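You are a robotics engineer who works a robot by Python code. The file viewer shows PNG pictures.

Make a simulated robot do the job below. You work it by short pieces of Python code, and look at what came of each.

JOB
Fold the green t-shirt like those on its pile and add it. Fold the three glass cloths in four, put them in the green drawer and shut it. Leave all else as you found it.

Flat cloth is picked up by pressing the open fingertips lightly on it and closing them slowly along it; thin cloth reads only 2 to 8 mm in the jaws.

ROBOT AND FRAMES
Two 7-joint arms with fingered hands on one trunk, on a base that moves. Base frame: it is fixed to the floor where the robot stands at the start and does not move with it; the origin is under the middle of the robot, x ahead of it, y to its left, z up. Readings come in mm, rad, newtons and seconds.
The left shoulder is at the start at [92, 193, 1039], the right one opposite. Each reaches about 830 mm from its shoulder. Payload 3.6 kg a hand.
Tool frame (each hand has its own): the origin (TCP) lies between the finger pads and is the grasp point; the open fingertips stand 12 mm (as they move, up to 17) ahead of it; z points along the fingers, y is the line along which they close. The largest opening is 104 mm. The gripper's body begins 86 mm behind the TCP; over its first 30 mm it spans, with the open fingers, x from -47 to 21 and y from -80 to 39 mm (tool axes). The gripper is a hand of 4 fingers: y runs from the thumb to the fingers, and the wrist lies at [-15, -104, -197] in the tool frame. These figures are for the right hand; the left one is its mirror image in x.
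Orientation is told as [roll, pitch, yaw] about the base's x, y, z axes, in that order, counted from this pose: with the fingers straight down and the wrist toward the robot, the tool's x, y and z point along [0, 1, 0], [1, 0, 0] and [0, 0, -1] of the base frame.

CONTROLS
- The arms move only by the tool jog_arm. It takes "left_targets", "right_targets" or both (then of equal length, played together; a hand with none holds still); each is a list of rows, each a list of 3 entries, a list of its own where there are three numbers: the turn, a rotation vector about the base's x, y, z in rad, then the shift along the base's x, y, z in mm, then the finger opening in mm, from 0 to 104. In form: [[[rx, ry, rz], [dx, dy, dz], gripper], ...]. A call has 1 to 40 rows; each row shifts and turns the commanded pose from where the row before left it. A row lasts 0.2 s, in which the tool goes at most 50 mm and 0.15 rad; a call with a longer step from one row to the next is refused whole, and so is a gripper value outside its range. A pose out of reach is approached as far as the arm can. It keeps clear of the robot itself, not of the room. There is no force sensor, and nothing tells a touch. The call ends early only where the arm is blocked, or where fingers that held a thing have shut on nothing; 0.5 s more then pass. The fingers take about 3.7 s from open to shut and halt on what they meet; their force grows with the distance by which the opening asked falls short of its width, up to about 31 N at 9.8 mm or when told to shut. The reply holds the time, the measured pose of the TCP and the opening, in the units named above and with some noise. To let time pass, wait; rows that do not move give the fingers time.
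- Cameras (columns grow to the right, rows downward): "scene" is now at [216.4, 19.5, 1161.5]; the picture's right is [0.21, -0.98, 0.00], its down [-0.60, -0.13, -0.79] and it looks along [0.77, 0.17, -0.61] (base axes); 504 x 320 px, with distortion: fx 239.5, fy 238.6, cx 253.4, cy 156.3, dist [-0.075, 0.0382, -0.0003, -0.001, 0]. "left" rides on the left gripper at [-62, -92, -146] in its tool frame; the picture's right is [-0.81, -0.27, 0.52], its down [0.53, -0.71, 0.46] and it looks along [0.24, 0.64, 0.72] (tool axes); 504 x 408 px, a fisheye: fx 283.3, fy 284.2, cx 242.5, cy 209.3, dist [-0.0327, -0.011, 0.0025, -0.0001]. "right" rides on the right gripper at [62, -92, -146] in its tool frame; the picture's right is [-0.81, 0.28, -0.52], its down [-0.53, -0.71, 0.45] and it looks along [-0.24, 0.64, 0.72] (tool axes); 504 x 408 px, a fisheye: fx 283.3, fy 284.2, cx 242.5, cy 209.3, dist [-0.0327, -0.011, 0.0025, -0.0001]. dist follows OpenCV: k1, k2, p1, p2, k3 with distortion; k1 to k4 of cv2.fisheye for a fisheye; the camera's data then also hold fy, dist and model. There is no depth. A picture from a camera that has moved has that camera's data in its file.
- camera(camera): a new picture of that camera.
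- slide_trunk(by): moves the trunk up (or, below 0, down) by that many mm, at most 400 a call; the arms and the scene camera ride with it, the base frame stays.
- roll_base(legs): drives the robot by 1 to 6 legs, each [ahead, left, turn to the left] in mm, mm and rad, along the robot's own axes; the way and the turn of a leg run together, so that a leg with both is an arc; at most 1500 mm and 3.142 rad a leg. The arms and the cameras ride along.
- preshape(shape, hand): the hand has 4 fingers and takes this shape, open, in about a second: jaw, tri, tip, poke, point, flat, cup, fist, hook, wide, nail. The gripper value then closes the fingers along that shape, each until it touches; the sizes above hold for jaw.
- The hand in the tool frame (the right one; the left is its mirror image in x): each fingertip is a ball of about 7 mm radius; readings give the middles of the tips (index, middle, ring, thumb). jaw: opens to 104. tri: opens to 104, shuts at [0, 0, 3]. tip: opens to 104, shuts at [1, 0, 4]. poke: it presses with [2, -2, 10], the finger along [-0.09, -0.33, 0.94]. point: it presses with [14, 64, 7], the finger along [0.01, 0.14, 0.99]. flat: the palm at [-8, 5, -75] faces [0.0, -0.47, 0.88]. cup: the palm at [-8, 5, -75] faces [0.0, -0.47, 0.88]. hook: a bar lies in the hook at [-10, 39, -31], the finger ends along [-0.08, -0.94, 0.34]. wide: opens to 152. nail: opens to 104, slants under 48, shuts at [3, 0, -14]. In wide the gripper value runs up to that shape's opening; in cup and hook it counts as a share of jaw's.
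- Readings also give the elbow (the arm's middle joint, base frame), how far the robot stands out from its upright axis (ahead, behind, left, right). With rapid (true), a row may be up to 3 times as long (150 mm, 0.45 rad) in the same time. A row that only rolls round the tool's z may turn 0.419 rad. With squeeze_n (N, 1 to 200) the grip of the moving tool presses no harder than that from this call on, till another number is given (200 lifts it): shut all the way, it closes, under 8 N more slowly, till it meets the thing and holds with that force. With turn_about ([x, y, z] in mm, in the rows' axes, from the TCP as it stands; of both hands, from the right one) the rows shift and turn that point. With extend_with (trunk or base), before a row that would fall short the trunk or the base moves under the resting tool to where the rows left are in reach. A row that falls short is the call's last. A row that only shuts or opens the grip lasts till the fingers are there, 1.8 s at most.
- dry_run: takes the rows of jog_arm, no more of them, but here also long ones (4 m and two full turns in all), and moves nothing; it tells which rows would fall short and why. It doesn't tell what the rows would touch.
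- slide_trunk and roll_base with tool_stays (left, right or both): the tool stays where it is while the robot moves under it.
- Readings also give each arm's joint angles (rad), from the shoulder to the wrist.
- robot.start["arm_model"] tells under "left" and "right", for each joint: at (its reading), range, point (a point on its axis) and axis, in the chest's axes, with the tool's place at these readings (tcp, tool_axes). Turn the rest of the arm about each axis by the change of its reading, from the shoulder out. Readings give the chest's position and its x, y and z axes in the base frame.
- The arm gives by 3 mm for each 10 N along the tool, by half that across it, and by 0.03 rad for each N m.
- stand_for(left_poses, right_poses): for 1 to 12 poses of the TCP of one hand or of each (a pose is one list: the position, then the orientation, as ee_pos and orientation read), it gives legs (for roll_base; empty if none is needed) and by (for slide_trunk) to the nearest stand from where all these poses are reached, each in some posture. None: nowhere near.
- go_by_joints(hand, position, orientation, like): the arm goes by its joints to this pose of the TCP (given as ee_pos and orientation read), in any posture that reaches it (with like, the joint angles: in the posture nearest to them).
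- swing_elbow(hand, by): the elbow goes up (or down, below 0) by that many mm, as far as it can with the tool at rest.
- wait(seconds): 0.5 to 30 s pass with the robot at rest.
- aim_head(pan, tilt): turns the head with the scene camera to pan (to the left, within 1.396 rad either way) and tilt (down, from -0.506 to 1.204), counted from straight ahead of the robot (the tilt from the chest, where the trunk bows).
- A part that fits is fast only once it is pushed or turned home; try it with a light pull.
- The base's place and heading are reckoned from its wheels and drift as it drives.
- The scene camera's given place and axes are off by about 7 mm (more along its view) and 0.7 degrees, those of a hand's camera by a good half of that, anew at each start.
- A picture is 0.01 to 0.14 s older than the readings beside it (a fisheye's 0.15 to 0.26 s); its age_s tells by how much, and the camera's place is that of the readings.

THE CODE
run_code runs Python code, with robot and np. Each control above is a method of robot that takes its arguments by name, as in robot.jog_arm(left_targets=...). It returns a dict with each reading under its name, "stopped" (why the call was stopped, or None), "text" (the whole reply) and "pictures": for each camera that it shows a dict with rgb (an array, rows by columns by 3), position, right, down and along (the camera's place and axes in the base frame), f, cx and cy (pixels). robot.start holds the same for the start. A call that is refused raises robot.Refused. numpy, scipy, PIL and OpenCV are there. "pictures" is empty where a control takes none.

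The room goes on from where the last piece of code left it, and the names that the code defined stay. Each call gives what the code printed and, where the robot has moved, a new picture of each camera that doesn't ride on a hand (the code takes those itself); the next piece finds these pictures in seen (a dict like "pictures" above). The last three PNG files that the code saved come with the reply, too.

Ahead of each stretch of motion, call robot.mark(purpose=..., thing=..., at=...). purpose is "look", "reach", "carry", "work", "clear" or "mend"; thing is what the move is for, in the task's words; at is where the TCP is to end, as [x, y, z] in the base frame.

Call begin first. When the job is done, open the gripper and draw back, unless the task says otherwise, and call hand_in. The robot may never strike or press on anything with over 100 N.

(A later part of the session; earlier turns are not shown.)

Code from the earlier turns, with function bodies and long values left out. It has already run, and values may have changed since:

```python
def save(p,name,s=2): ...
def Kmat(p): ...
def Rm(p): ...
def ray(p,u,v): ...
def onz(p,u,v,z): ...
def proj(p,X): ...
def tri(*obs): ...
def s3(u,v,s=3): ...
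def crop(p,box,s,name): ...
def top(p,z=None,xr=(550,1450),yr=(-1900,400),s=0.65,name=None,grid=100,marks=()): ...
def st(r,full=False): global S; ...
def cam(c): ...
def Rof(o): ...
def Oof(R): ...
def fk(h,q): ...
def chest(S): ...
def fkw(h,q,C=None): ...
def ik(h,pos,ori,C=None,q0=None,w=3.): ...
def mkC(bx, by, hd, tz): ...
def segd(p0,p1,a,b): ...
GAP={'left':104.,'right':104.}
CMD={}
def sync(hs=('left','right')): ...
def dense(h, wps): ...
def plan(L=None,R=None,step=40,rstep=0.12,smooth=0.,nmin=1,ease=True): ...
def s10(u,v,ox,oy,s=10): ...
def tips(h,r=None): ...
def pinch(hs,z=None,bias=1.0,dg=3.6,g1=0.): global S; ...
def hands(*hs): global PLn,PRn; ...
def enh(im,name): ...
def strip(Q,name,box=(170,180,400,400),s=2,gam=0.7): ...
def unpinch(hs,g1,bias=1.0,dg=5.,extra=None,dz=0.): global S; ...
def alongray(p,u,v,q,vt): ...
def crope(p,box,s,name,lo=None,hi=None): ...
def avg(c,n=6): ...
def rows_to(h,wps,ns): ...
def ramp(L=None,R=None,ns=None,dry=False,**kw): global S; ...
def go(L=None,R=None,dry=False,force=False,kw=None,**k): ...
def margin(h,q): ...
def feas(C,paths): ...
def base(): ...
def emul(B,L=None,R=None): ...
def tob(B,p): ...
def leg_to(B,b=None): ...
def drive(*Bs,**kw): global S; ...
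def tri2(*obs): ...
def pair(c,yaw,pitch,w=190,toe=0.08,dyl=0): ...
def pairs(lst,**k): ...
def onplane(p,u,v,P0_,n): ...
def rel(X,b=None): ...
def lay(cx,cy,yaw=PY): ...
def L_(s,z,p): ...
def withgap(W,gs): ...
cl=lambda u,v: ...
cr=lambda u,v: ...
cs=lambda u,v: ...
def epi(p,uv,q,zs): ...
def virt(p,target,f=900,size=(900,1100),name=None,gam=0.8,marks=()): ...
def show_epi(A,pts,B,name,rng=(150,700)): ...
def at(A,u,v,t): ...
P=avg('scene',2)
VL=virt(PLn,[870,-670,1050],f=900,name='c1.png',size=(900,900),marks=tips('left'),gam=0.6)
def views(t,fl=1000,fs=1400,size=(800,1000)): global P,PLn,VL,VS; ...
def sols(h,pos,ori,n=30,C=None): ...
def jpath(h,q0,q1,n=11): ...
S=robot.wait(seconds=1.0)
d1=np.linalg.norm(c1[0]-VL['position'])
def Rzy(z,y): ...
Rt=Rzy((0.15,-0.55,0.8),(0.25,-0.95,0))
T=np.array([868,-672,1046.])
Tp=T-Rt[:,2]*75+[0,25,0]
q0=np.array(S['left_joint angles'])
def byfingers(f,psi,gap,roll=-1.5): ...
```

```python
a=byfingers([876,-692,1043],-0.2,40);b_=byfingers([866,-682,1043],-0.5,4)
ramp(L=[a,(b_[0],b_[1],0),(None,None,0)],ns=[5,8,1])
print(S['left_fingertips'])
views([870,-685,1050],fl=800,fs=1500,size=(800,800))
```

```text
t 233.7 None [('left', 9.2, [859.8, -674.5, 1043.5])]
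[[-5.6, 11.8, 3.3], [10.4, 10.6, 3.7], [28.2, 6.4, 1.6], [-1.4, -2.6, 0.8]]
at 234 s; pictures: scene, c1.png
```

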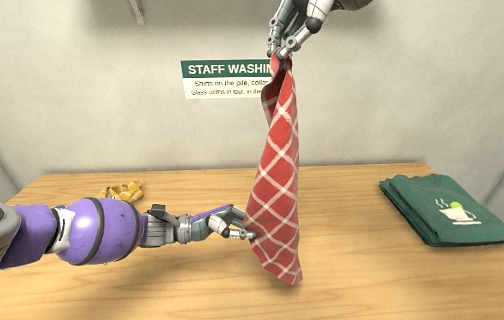

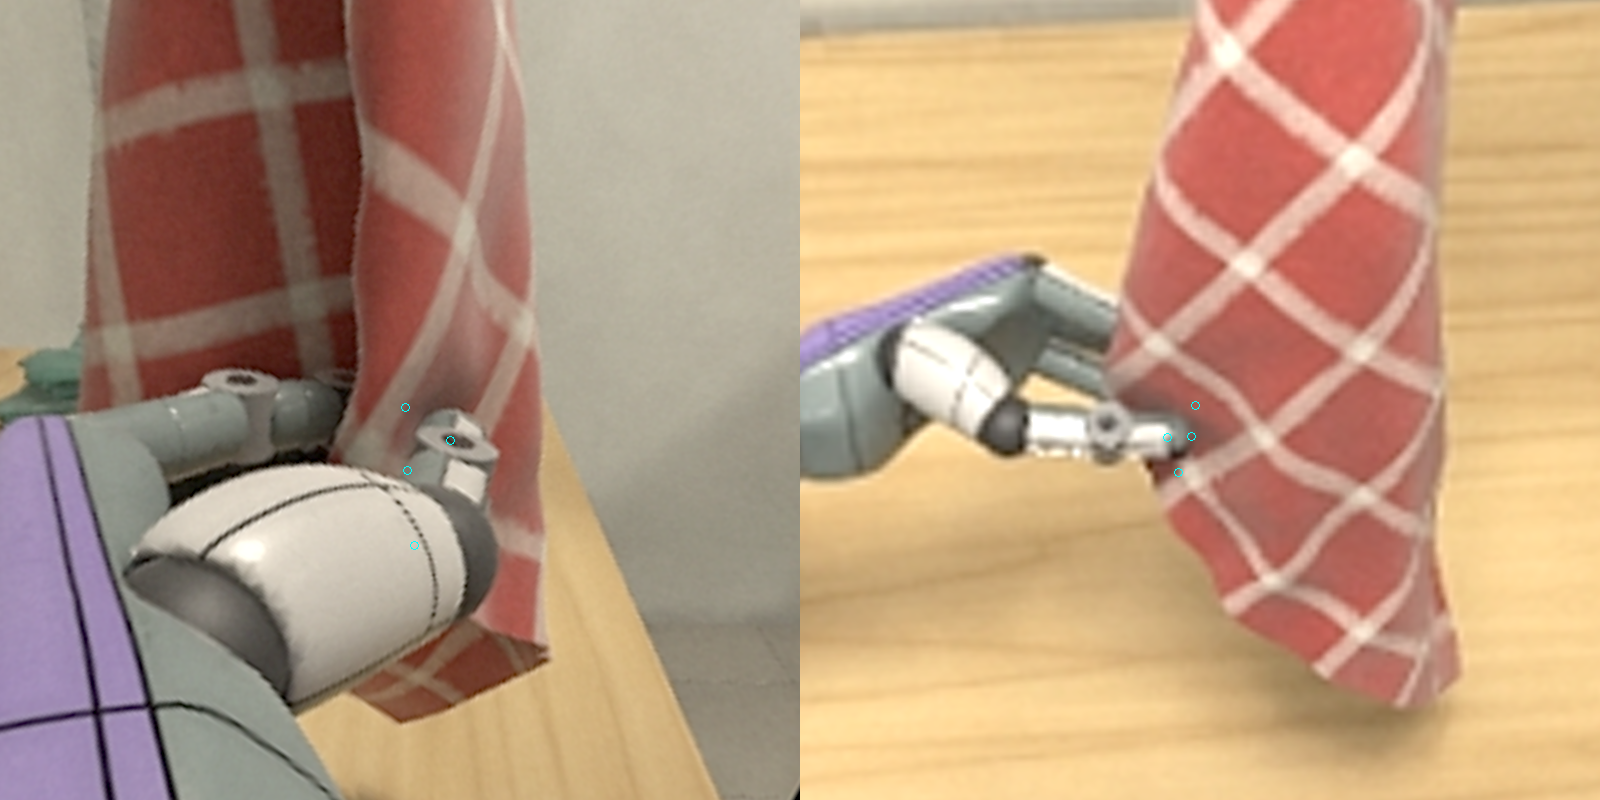

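```python
robot.mark(purpose='work',thing='red glass cloth, spread between the hands',at=[900,-500,1260])
Lw=[([870,-590,1090],[-1.2,-0.1,-0.4]),([885,-520,1180],[-0.8,-0.3,-0.2]),([895,-490,1260],[-0.5,-0.5,-0.1])]
Rw=[([892,-735,1385],[0.6,-0.25,0.5]),([910,-785,1335],[0.7,-0.4,0.25]),([924,-825,1260],[0.8,-0.5,0.1])]
print([round(np.linalg.norm(np.array(a[0])-b[0])) for a,b in zip(Lw,Rw)])
go(L=Lw,R=Rw,step=28,smooth=1.5);st(S)
P=avg('scene',2);save(P,'s1.png',3)
```

```text
[329, 308, 336]
DRY: left hand would fall short: row 12, 13 (row 12: joint 3 at its end (1 is at the shoulder); short by 21.0 mm and 0.105 rad; another posture of the arm reaches the last pose; with extend_with the robot looks for a place from which the rows are in reach)
right hand would fall short: row 8 (row 8: joint 3, 7 at its end (1 is at the shoulder); short by 16.0 mm and 0.07 rad; another posture of the arm reaches the last pose; with extend_with the robot looks for a place from which the rows are in reach)
left fingertips at the last pose, as now bent (base frame): [[904.0, -499.0, 1265.0], [908.0, -484.0, 1258.0], [911.0, -467.0, 1251.0], [893.0, -491.0, 1260.0]]
right fingertips at the last pose, as now bent (base frame): [[931.0, -817.0, 1267.0], [939.0, -828.0, 1256.0], [940.0, -842.0, 1245.0], [921.0, -823.0, 1259.0]]
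Traceback (most recent call last):
  File "code97", line 6, in <module>
    go(L=Lw,R=Rw,step=28,smooth=1.5);st(S)
    ~~^^^^^^^^^^^^^^^^^^^^^^^^^^^^^^
  File "code43", line 22, in go
    print('DRY:',d);raise RuntimeError('not in reach')
                    ^^^^^^^^^^^^^^^^^^^^^^^^^^^^^^^^^^
RuntimeError: not in reach
at 234 s; pictures: scene
```

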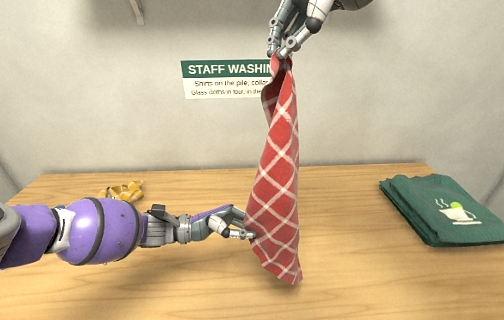

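```python
def jrows(h,q0,q1,n):
    out=[]
    p0,R0_,_=fkw(h,q0);dp=CMD[h][0]-p0;dR=CMD[h][1]@R0_.T
    for t in np.linspace(0,1,n+1)[1:]:
        p,R,_=fkw(h,q0+(q1-q0)*t);out.append((p+dp*(1-t),R))
    return out
ql=np.array(S['left_joint angles']);qr=np.array(S['right_joint angles']);print(ql,qr)
b=base()
TL=tob(b,[570,168,1260]);TR=tob(b,[570,-168,1260])
for rl,rr in((-0.2,0.3),(-0.1,0.1)):
  qL,e1=ik('left',TL,[rl,-0.75,b[2]-0.1],q0=[1.8,0.8,-1.7,1.9,0.3,-0.9,1.8]);qR,e2=ik('right',TR,[rr,-0.75,b[2]+0.1],q0=[2.0,0.7,-1.9,1.9,0.1,-0.9,1.9])
  print(qL.round(2),qR.round(2),e1,e2)
  A=jrows('left',ql,qL,8);B=jrows('right',qr,qR,8)
  for a,c in zip(A,B): print(a[0].round(),Oof(a[1]).round(2),c[0].round(),Oof(c[1]).round(2),np.linalg.norm(a[0]-c[0]).round())
  go(L=A,R=B,dry=True,step=28)
```

```text
[ 1.539  0.511 -2.161  1.201  0.602  0.965  2.251] [ 2.737  0.614 -2.365  1.461 -0.141  0.864  2.96 ]
[ 1.95  1.1  -1.73  2.06  0.32 -0.7   1.55] [ 2.14  1.12 -1.98  2.02  0.22 -0.52  1.77] 0.002601498450331135 0.003759048409092135
[ 883. -667. 1051.] [-1.34 -0.06 -0.4 ] [ 901. -701. 1386.] [ 0.57 -0.31  0.7 ] 337.0
[ 906. -655. 1064.] [-1.18 -0.13 -0.31] [ 918. -696. 1375.] [ 0.58 -0.45  0.67] 314.0
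[ 927. -637. 1083.] [-1.02 -0.22 -0.24] [ 935. -699. 1364.] [ 0.57 -0.57  0.61] 288.0
[ 946. -615. 1107.] [-0.86 -0.32 -0.17] [ 953. -708. 1351.] [ 0.56 -0.66  0.52] 261.0
[ 960. -587. 1138.] [-0.7  -0.42 -0.12] [ 968. -725. 1334.] [ 0.54 -0.73  0.43] 240.0
[ 969. -555. 1174.] [-0.54 -0.53 -0.08] [ 981. -749. 1314.] [ 0.49 -0.76  0.33] 240.0
[ 970. -519. 1215.] [-0.37 -0.64 -0.05] [ 989. -779. 1289.] [ 0.41 -0.77  0.25] 271.0
[ 962. -479. 1260.] [-0.2  -0.75 -0.01] [ 990. -814. 1260.] [ 0.3  -0.75  0.18] 336.0
rows 16 every row is in reach
left fingertips at the last pose, as now bent (base frame): [[971.0, -487.0, 1265.0], [973.0, -470.0, 1263.0], [972.0, -452.0, 1260.0], [960.0, -481.0, 1259.0]]
right fingertips at the last pose, as now bent (base frame): [[998.0, -805.0, 1266.0], [1004.0, -820.0, 1263.0], [1004.0, -838.0, 1257.0], [988.0, -813.0, 1258.0]]
[ 1.96  1.06 -1.73  2.08  0.31 -0.84  1.53] [ 2.17  1.04 -1.99  2.09  0.27 -0.8   1.67] 0.0021061549476801915 0.003051775170159374
[ 884. -670. 1049.] [-1.33 -0.05 -0.39] [ 904. -696. 1388.] [ 0.56 -0.33  0.7 ] 341.0
[ 908. -659. 1060.] [-1.16 -0.13 -0.31] [ 924. -687. 1379.] [ 0.55 -0.49  0.66] 321.0
[ 930. -642. 1077.] [-0.98 -0.22 -0.23] [ 943. -687. 1370.] [ 0.53 -0.62  0.59] 296.0
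[ 949. -620. 1101.] [-0.81 -0.32 -0.17] [ 962. -697. 1357.] [ 0.5  -0.71  0.5 ] 268.0
[ 964. -592. 1132.] [-0.64 -0.42 -0.12] [ 979. -715. 1341.] [ 0.44 -0.78  0.4 ] 243.0
[ 972. -558. 1170.] [-0.46 -0.53 -0.08] [ 990. -742. 1318.] [ 0.36 -0.8   0.3 ] 237.0
[ 972. -520. 1213.] [-0.28 -0.64 -0.05] [ 995. -775. 1291.] [ 0.25 -0.79  0.23] 268.0
[ 962. -479. 1260.] [-0.1  -0.75 -0.01] [ 990. -814. 1260.] [ 0.1  -0.75  0.18] 336.0
rows 17 every row is in reach
left fingertips at the last pose, as now bent (base frame): [[972.0, -486.0, 1265.0], [972.0, -469.0, 1264.0], [971.0, -451.0, 1263.0], [960.0, -481.0, 1259.0]]
right fingertips at the last pose, as now bent (base frame): [[998.0, -805.0, 1265.0], [1003.0, -822.0, 1264.0], [1001.0, -840.0, 1261.0], [988.0, -813.0, 1258.0]]
at 234 s; pictures: scene
```

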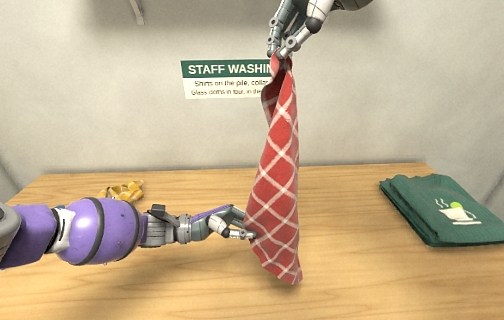

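```python
qL,e1=ik('left',TL,[-0.2,-0.75,b[2]-0.1],q0=[1.8,0.8,-1.7,1.9,0.3,-0.9,1.8]);qR,e2=ik('right',TR,[0.3,-0.75,b[2]+0.1],q0=[2.0,0.7,-1.9,1.9,0.1,-0.9,1.9])
A=jrows('left',ql,qL,8);B=jrows('right',qr,qR,8)
go(L=A,R=B,step=28);st(S)
P=avg('scene',2);save(P,'s1.png',3)
```

```text
t 238.0 rows 16 err {'left': [0.7, 0.3, 0.4], 'right': [-0.0, 0.6, 0.8]} gaps 5.5 4.5
t 238.0 stopped None
left [962.3, -478.8, 1260.4] [-0.202, -0.757, -0.016] gap 5.5 q [1.943, 1.1, -1.724, 2.054, 0.307, -0.691, 1.564] elb [547.0, -222.0, 1330.0]
right [990.1, -813.3, 1260.8] [0.293, -0.752, 0.19] gap 4.5 q [2.41, 1.031, -2.321, 2.023, 0.03, -0.499, 2.093] elb [614.0, -1126.0, 1397.0]
base [407.9, -694.9, 0.085] out [600.0, 260.0, 530.0, 530.0] chest [402.6, -693.7, 1305.5] [0.981, 0.0858, -0.1741] trunk [-524.0, 12.0]
at 239 s; pictures: scene, s1.png
```

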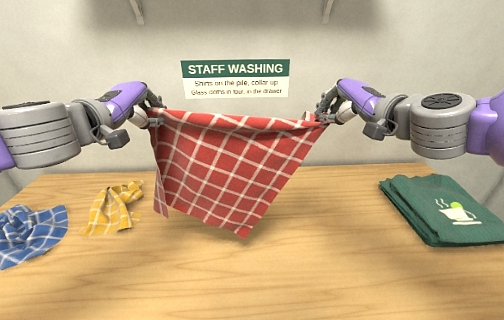

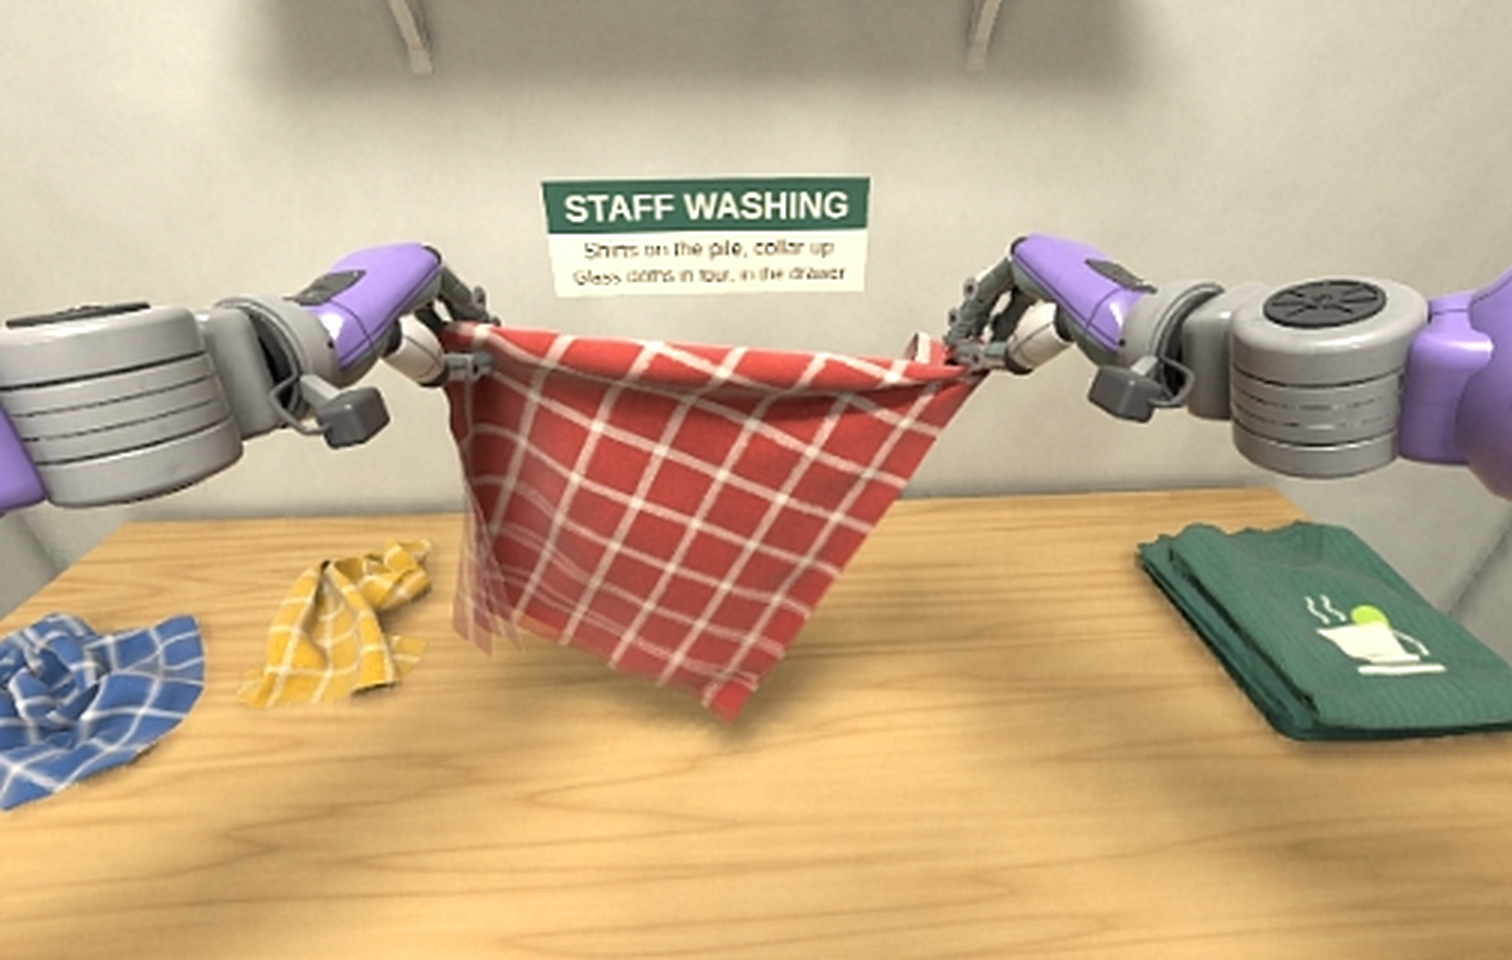

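```python
S=robot.swing_elbow(hand='left',by=-200);S=robot.swing_elbow(hand='right',by=-270);st(S);sync()
hands();P=cam('scene')
print([onplane(P,*s3(u,v),tob(b,[585,0,0]),[np.cos(b[2]),np.sin(b[2]),0]).round() for u,v in((730,722),(490,655))])
```

```text
t 246.4 stopped None
left [962.5, -479.0, 1260.3] [-0.204, -0.756, -0.014] gap 5.5 q [0.899, 0.639, -0.316, 2.051, 0.52, -1.063, 0.562] elb [579.0, -305.0, 1130.0]
right [990.3, -813.4, 1260.5] [0.291, -0.749, 0.194] gap 4.5 q [0.918, 0.766, -0.37, 2.018, 0.663, -0.923, 0.621] elb [633.0, -1076.0, 1150.0]
base [407.9, -695.0, 0.085] out [600.0, 260.0, 450.0, 480.0] chest [402.0, -693.9, 1306.0] [0.9814, 0.0859, -0.1715] trunk [-524.0, 12.0]
[array([ 990., -640.,  861.]), array([ 972., -425.,  963.])]
at 247 s; pictures: scene, left.png, right.png
```

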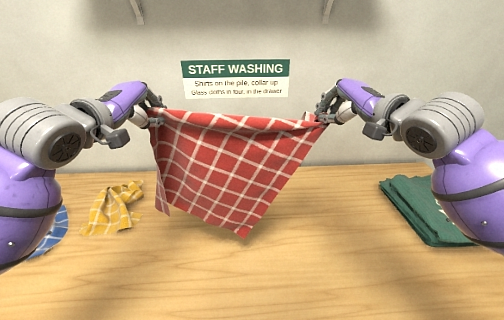

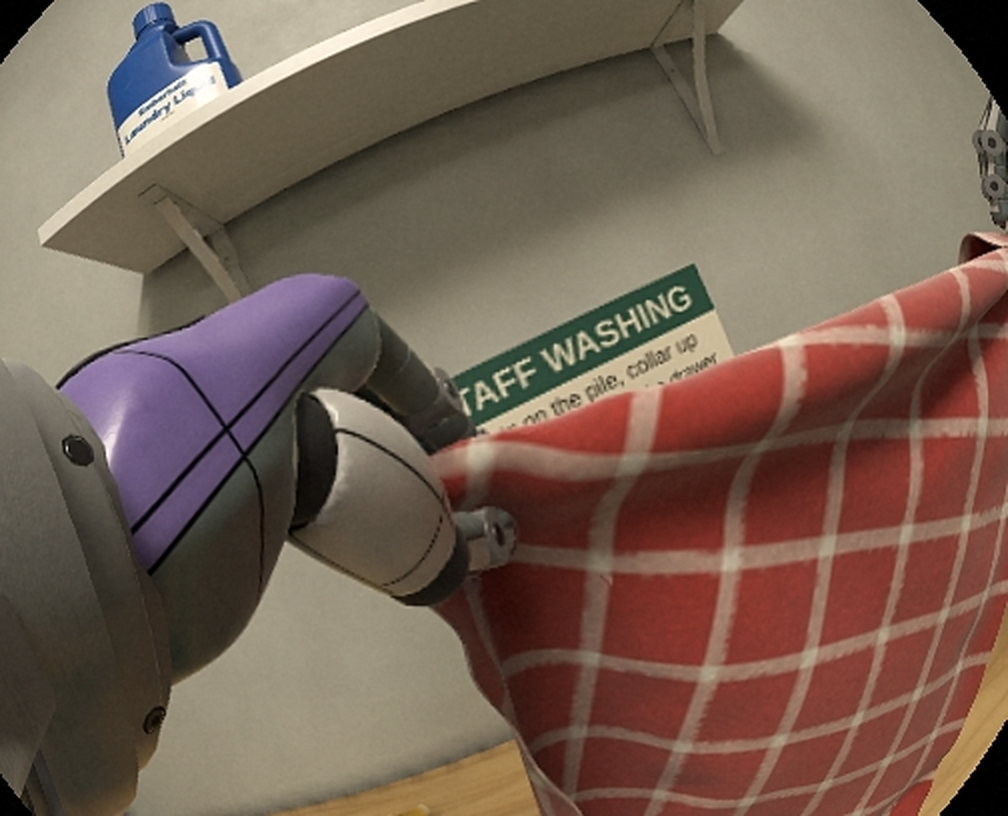

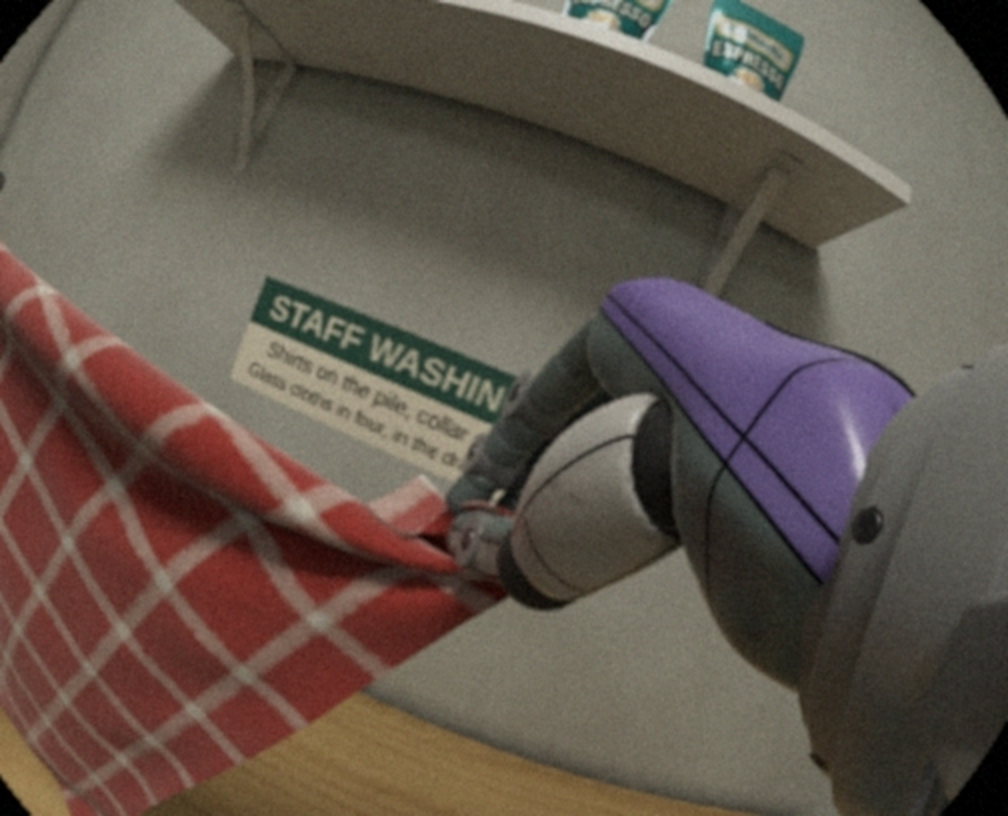

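```python
import inspect
p=cam('scene'); save(p,'scene.png',2)
hands('left','right') if False else None
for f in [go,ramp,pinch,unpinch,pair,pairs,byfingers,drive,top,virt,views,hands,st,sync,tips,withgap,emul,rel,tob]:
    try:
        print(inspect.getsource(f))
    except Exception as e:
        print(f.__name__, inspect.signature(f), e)
print(S.keys())
print(CMD,GAP)
```

```text
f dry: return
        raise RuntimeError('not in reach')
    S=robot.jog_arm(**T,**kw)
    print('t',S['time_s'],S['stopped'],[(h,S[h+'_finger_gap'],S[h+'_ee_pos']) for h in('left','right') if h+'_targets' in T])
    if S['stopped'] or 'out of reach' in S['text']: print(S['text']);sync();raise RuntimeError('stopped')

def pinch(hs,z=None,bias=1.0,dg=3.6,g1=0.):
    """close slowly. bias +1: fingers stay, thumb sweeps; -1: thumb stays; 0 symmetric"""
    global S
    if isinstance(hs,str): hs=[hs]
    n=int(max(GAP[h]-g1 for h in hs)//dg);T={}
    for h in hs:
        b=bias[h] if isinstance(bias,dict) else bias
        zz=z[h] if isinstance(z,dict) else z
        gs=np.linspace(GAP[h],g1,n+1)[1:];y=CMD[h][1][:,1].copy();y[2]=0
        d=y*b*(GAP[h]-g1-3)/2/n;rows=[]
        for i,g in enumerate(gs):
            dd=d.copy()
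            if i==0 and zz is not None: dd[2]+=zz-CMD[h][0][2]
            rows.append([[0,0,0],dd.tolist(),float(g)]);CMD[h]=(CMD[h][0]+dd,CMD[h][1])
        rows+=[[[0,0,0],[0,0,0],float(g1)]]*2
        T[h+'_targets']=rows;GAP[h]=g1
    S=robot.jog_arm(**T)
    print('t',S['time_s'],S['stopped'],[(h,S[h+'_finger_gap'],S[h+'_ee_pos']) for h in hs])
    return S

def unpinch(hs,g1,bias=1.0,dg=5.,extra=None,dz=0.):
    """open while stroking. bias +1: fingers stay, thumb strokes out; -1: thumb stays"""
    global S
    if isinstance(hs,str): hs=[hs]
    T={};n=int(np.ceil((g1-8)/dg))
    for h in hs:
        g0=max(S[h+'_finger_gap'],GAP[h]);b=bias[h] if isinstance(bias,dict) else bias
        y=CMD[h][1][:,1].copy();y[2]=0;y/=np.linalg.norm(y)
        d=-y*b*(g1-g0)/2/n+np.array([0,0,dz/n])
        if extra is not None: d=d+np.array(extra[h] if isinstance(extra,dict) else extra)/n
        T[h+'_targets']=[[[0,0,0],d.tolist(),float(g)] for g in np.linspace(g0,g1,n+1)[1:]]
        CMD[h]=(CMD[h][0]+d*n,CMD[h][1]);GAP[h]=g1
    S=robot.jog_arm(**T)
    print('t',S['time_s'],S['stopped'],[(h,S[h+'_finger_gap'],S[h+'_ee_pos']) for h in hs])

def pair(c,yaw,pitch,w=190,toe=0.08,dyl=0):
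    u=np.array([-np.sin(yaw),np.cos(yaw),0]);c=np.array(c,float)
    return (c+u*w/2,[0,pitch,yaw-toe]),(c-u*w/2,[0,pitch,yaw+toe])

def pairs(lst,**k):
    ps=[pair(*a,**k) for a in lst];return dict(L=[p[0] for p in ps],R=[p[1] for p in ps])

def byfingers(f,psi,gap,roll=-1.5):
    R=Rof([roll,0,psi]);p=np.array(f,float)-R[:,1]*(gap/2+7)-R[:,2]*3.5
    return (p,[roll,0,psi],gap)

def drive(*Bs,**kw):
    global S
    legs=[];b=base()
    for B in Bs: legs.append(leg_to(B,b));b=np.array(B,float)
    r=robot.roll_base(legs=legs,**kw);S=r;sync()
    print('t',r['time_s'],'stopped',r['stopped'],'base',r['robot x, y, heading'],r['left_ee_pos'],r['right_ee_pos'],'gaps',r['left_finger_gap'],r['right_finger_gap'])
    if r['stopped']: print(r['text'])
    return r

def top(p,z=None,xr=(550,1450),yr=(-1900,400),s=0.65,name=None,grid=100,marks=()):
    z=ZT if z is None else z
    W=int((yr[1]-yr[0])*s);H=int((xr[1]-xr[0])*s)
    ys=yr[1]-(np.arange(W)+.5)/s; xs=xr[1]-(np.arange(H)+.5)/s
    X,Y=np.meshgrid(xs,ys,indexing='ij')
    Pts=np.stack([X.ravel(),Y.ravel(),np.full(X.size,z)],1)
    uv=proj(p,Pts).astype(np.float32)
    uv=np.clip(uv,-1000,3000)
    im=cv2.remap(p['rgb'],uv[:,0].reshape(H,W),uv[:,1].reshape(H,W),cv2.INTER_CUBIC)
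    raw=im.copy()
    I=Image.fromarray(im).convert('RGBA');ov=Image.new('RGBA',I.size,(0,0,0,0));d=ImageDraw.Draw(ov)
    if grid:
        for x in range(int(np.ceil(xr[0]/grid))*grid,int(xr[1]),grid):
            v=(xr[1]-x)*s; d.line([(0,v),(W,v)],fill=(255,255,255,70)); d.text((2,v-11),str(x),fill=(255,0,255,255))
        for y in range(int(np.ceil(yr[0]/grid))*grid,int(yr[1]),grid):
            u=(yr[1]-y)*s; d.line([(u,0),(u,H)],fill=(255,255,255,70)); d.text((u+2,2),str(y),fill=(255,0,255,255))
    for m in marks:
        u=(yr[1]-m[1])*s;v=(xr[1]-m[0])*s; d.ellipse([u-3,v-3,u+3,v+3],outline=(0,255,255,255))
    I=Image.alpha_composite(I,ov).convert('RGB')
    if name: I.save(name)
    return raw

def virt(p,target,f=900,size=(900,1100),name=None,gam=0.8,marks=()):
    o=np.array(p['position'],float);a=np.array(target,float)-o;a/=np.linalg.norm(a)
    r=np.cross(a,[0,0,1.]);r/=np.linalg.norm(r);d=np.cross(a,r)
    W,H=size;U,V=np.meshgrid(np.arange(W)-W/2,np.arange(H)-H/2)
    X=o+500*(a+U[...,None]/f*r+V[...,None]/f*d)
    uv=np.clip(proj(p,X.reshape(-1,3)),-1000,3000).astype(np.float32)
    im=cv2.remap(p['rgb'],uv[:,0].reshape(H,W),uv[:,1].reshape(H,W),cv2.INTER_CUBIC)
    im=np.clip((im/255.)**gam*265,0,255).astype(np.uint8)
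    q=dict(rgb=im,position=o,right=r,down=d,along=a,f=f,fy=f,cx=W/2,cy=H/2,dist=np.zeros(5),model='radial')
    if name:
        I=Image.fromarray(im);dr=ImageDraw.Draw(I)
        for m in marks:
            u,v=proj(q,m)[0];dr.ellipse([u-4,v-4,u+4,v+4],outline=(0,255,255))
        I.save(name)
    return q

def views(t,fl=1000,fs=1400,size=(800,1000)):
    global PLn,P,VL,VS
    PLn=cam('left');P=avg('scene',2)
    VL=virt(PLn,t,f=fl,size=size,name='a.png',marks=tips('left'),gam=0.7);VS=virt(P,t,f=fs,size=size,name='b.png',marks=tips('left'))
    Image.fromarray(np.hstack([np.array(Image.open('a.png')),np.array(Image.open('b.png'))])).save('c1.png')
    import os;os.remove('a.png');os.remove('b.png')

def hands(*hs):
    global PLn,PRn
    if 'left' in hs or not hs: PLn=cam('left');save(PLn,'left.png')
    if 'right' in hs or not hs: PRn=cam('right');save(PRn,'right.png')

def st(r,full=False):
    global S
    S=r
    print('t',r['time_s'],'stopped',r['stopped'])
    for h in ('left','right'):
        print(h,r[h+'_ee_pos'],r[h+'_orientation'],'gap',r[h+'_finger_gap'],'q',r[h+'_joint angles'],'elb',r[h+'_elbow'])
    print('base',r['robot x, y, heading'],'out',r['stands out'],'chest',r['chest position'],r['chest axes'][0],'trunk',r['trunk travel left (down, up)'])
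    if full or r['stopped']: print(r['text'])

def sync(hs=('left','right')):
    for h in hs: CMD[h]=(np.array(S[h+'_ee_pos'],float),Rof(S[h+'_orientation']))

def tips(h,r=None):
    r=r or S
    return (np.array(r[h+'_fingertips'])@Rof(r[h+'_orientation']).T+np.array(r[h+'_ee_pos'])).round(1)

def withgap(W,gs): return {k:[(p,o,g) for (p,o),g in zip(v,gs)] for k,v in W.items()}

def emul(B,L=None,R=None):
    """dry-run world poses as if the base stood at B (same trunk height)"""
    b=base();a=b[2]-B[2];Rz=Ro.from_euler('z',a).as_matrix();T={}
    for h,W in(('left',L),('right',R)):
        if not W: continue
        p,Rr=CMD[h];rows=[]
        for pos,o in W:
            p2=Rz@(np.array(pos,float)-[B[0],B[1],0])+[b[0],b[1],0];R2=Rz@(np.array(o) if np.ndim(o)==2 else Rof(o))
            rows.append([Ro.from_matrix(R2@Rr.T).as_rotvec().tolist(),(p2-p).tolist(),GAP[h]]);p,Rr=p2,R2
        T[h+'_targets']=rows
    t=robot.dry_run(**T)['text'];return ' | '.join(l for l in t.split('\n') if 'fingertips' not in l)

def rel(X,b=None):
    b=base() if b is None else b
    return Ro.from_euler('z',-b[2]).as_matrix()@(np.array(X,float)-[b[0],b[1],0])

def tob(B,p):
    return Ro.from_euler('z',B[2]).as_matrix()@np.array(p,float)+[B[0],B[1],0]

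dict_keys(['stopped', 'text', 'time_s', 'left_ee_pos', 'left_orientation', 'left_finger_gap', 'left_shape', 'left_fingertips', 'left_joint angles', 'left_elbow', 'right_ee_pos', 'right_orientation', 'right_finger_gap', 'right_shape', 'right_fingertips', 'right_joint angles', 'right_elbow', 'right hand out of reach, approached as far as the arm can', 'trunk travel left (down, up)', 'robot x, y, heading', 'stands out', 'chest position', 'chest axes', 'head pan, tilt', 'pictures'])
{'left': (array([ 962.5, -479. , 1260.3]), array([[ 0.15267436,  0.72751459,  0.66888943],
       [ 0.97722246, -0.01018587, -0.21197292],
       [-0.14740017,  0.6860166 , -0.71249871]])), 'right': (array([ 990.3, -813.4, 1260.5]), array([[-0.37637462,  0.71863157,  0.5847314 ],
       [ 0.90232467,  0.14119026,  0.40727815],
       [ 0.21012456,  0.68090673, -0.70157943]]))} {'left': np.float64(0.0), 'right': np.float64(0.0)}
at 247 s; pictures: scene.png
```

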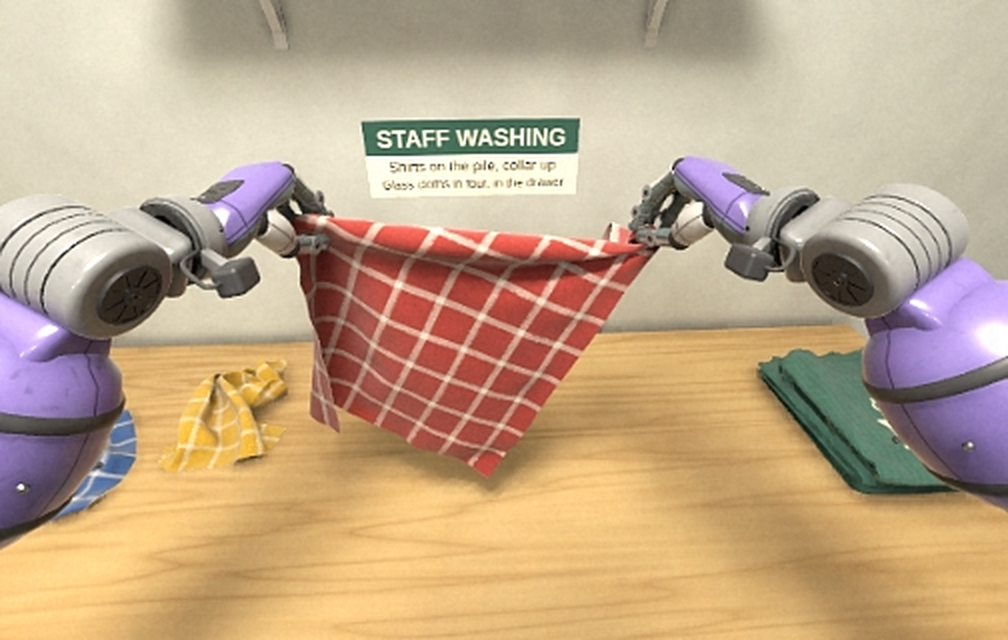

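```python
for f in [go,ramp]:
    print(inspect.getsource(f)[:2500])
hands()
P=avg('scene',3)
VS=virt(P,(990,-640,1080),f=1000,size=(1100,900),name='c1.png',marks=list(tips('left'))+list(tips('right')))
st(S)
```

```text
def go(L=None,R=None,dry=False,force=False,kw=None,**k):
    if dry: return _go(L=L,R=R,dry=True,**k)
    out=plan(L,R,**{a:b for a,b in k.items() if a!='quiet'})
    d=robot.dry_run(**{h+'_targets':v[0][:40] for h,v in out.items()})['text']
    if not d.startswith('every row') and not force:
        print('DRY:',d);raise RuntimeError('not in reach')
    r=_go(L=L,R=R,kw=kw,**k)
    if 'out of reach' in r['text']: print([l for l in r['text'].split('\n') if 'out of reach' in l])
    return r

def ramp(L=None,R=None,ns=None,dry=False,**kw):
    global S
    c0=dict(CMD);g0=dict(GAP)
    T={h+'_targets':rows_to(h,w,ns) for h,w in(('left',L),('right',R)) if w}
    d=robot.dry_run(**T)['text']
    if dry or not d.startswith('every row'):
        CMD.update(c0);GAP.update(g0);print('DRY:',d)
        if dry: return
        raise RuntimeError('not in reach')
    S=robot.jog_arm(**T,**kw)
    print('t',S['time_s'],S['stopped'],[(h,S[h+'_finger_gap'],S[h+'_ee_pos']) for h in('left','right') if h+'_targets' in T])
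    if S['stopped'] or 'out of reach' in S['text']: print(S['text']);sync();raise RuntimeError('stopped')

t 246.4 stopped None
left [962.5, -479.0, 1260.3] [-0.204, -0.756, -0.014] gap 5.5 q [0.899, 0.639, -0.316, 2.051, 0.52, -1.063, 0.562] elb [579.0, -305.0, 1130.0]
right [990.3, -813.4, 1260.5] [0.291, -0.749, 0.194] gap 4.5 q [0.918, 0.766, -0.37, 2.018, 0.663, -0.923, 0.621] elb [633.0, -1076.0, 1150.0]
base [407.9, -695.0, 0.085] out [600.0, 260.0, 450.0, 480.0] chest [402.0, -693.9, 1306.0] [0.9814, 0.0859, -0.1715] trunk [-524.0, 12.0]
at 247 s; pictures: left.png, right.png, c1.png
```

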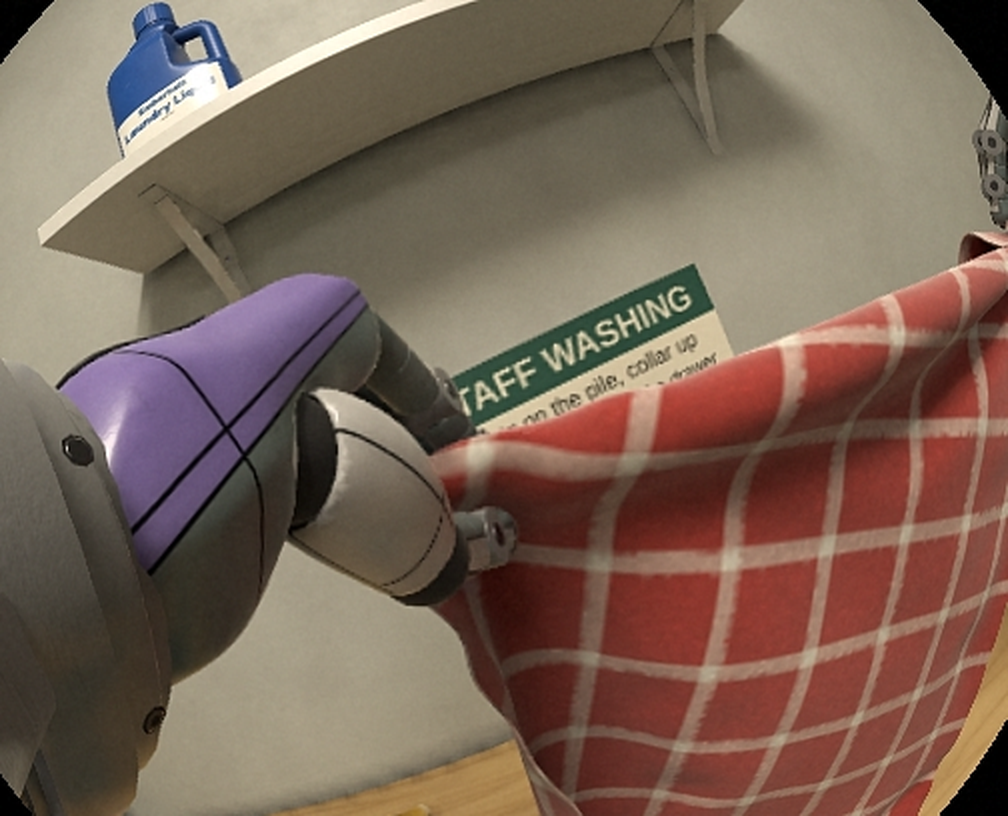

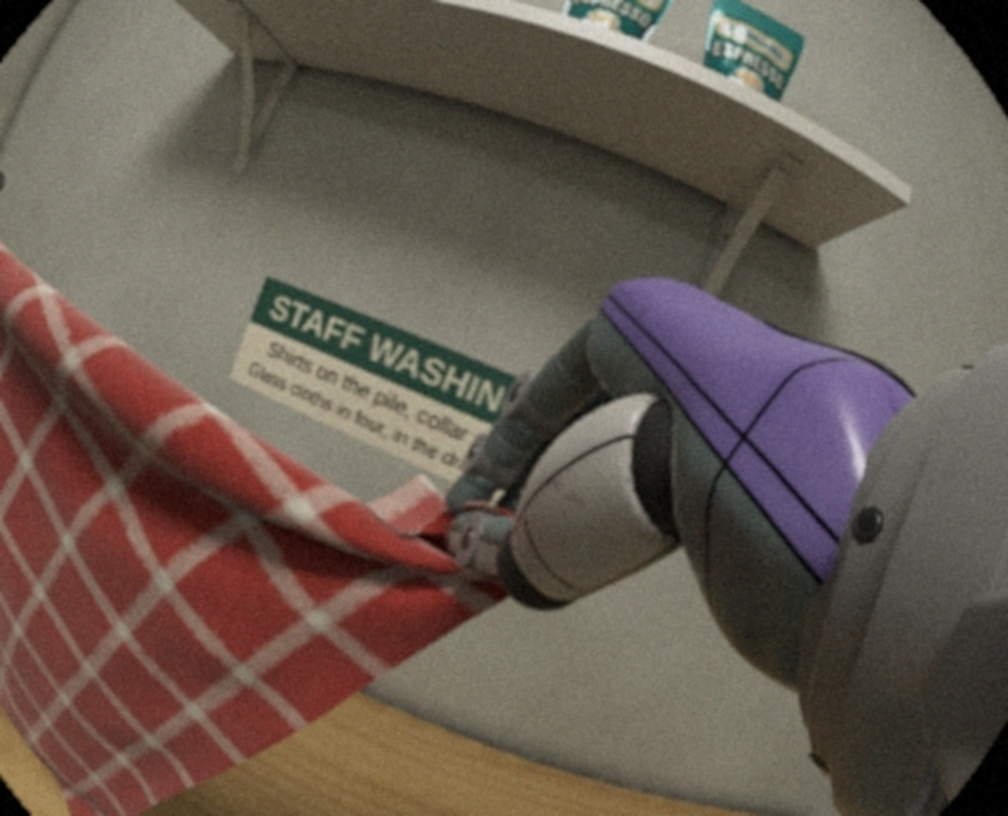

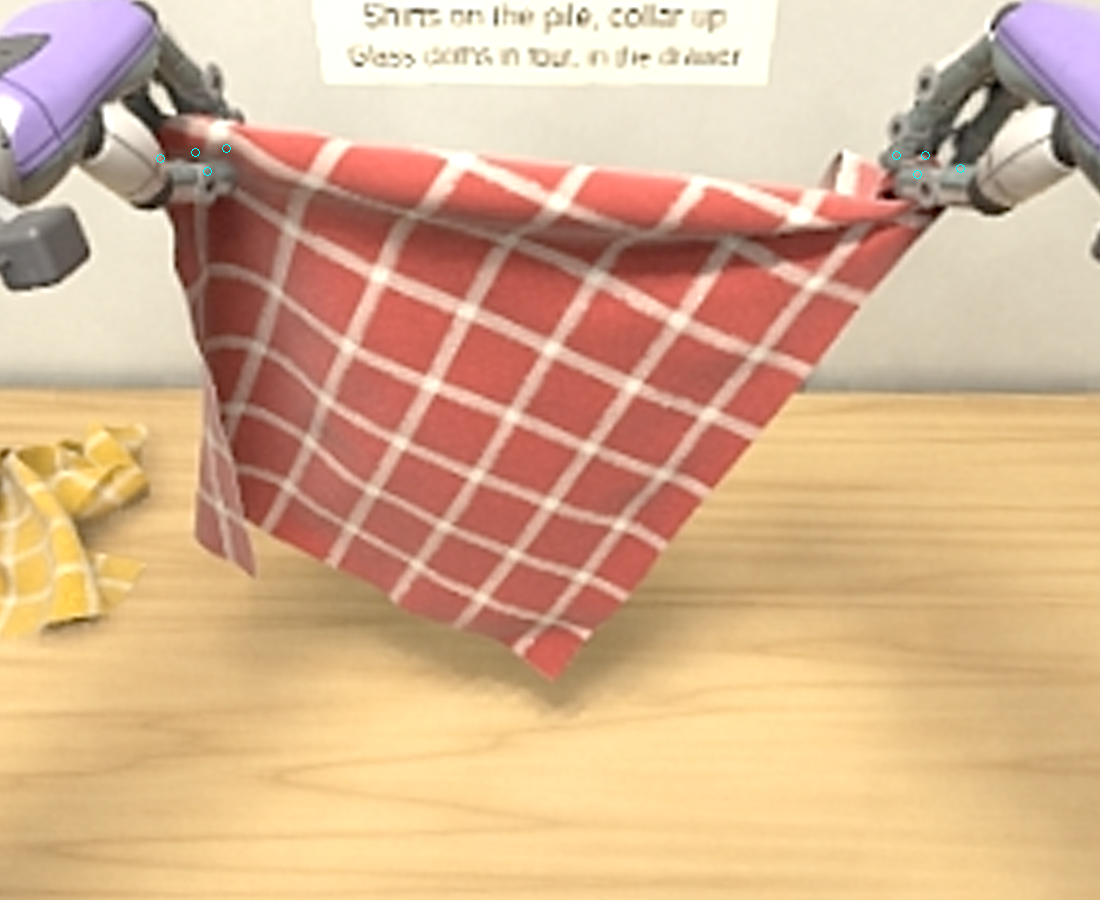

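```python
Lw=[((1140,-530,1085),[-0.05,-0.75,0.0],0)]
Rw=[((1165,-832,1232),[0.2,-0.75,0.15],0)]
go(L=Lw,R=Rw,dry=True)
print(emul(base(),L=[((1140,-530,1020),[-0.05,-0.75,0.0]),((945,-546,835),[0,-0.6,0.0])],R=[((1165,-832,1167),[0.2,-0.75,0.15]),((815,-862,835),[0.1,-0.5,0.15])]))
robot.mark(purpose='work',thing='red glass cloth',at=[1140,-530,1085])
go(L=Lw,R=Rw,step=22)
P=avg('scene',2)
VS=virt(P,(1150,-680,1020),f=1200,size=(1100,900),name='c1.png',marks=list(tips('left'))+list(tips('right')))
hands()
```

```text
rows 8 every row is in reach
left fingertips at the last pose, as now bent (base frame): [[1150.0, -535.0, 1089.0], [1149.0, -519.0, 1088.0], [1146.0, -502.0, 1087.0], [1138.0, -530.0, 1083.0]]
right fingertips at the last pose, as now bent (base frame): [[1173.0, -824.0, 1237.0], [1179.0, -840.0, 1234.0], [1177.0, -858.0, 1230.0], [1163.0, -833.0, 1230.0]]
every row is in reach
t 249.8 rows 13 err {'left': [-0.1, 0.3, -0.2], 'right': [0.3, 0.1, 0.0]} gaps 5.5 4.5
at 252 s; pictures: scene, c1.png, left.png, right.png
```

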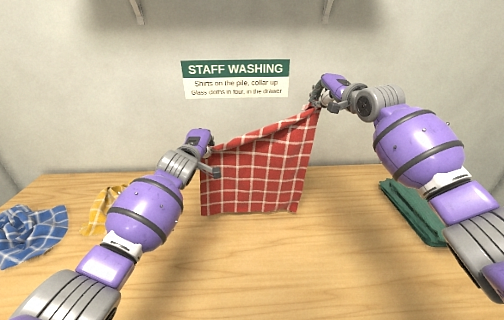

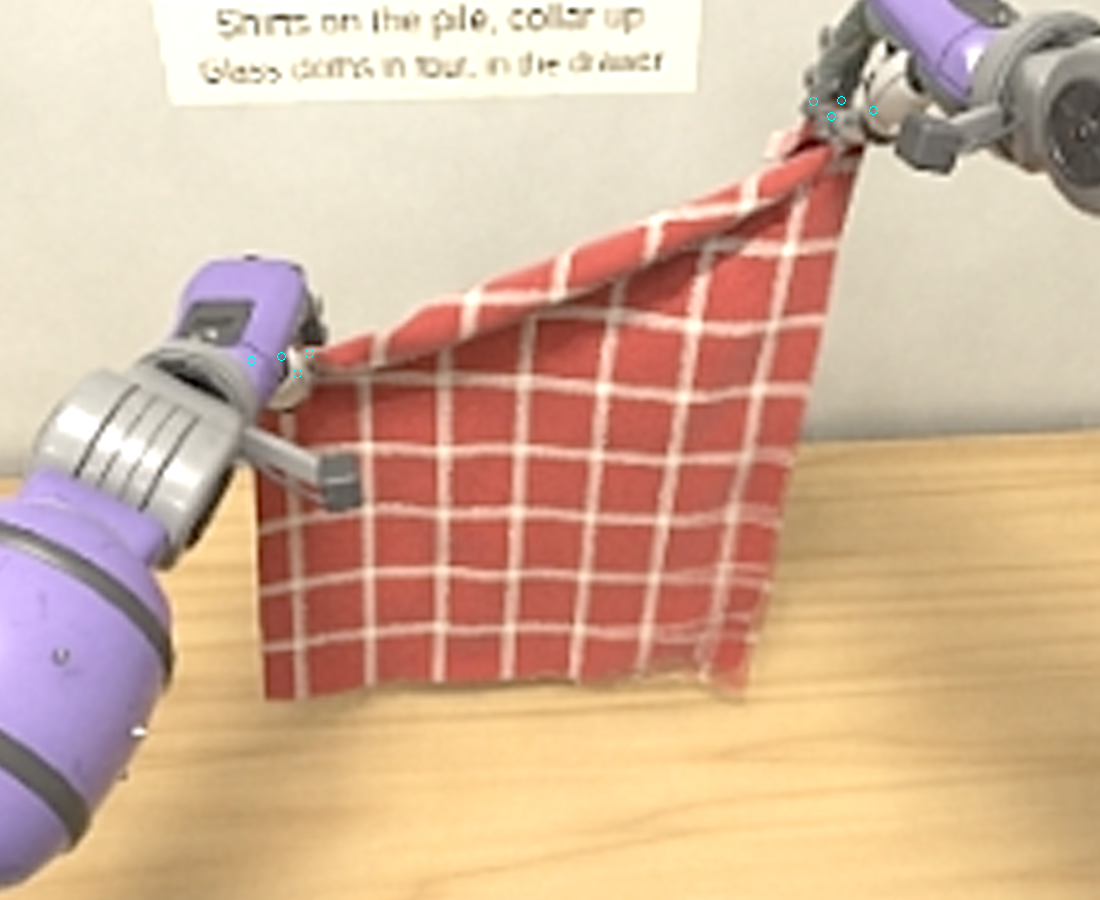

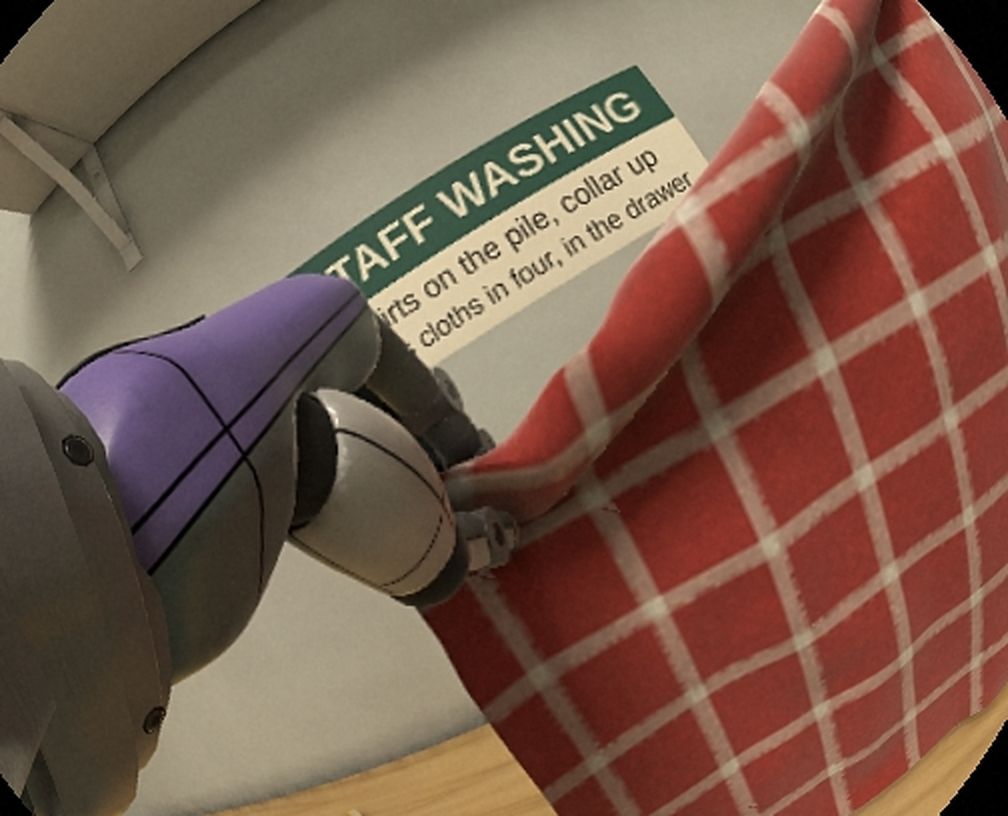

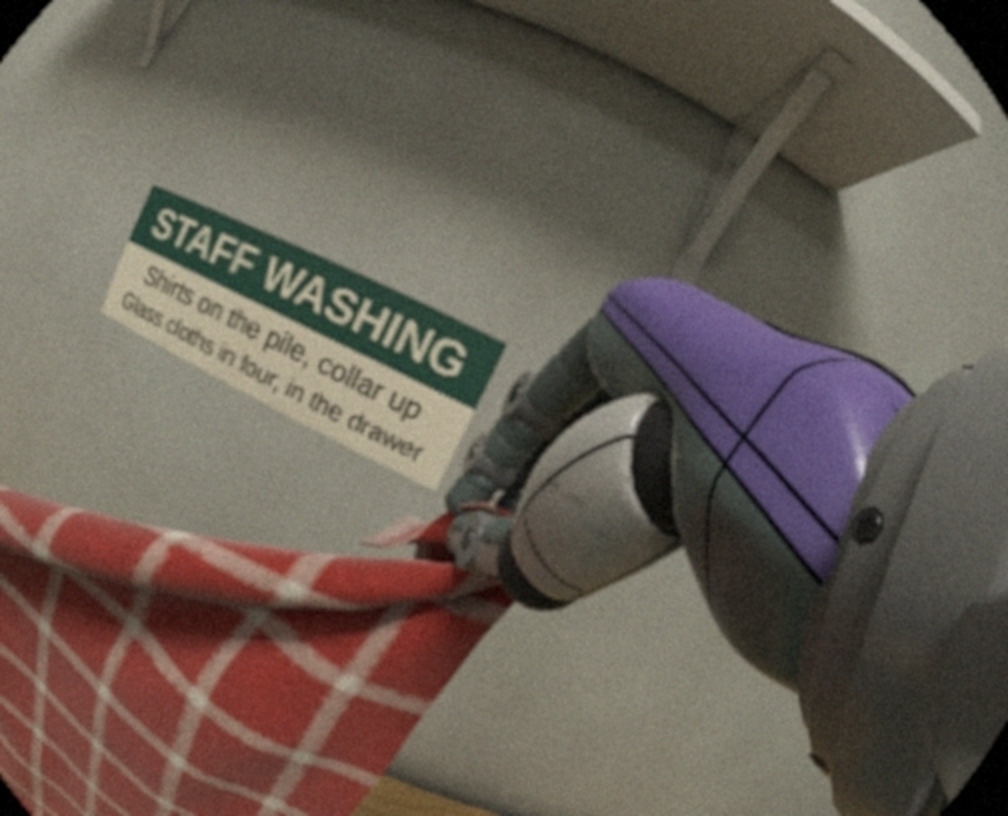

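```python
P=avg('scene',3)
VS=virt(P,(1150,-680,1020),f=1200,size=(1100,900),name='c1.png',marks=list(tips('left'))+list(tips('right')))
PLn=cam('left');PRn=cam('right')
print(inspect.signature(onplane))
n=np.array([np.cos(0.085),np.sin(0.085),0])
for uv in [(265,698),(745,690),(430,683),(835,245),(790,458),(370,450),(370,632),(740,458)]:
    print(uv,onplane(VS,*uv,np.array([1152,-680,1000.]),n))
```

```text
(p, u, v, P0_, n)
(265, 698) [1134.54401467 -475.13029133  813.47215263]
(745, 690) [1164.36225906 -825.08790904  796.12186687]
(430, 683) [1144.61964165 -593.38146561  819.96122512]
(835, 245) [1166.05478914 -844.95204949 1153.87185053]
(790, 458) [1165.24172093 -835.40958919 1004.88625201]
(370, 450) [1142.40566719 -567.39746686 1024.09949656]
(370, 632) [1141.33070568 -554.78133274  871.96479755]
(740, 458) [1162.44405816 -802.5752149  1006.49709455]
at 252 s; pictures: c1.png
```

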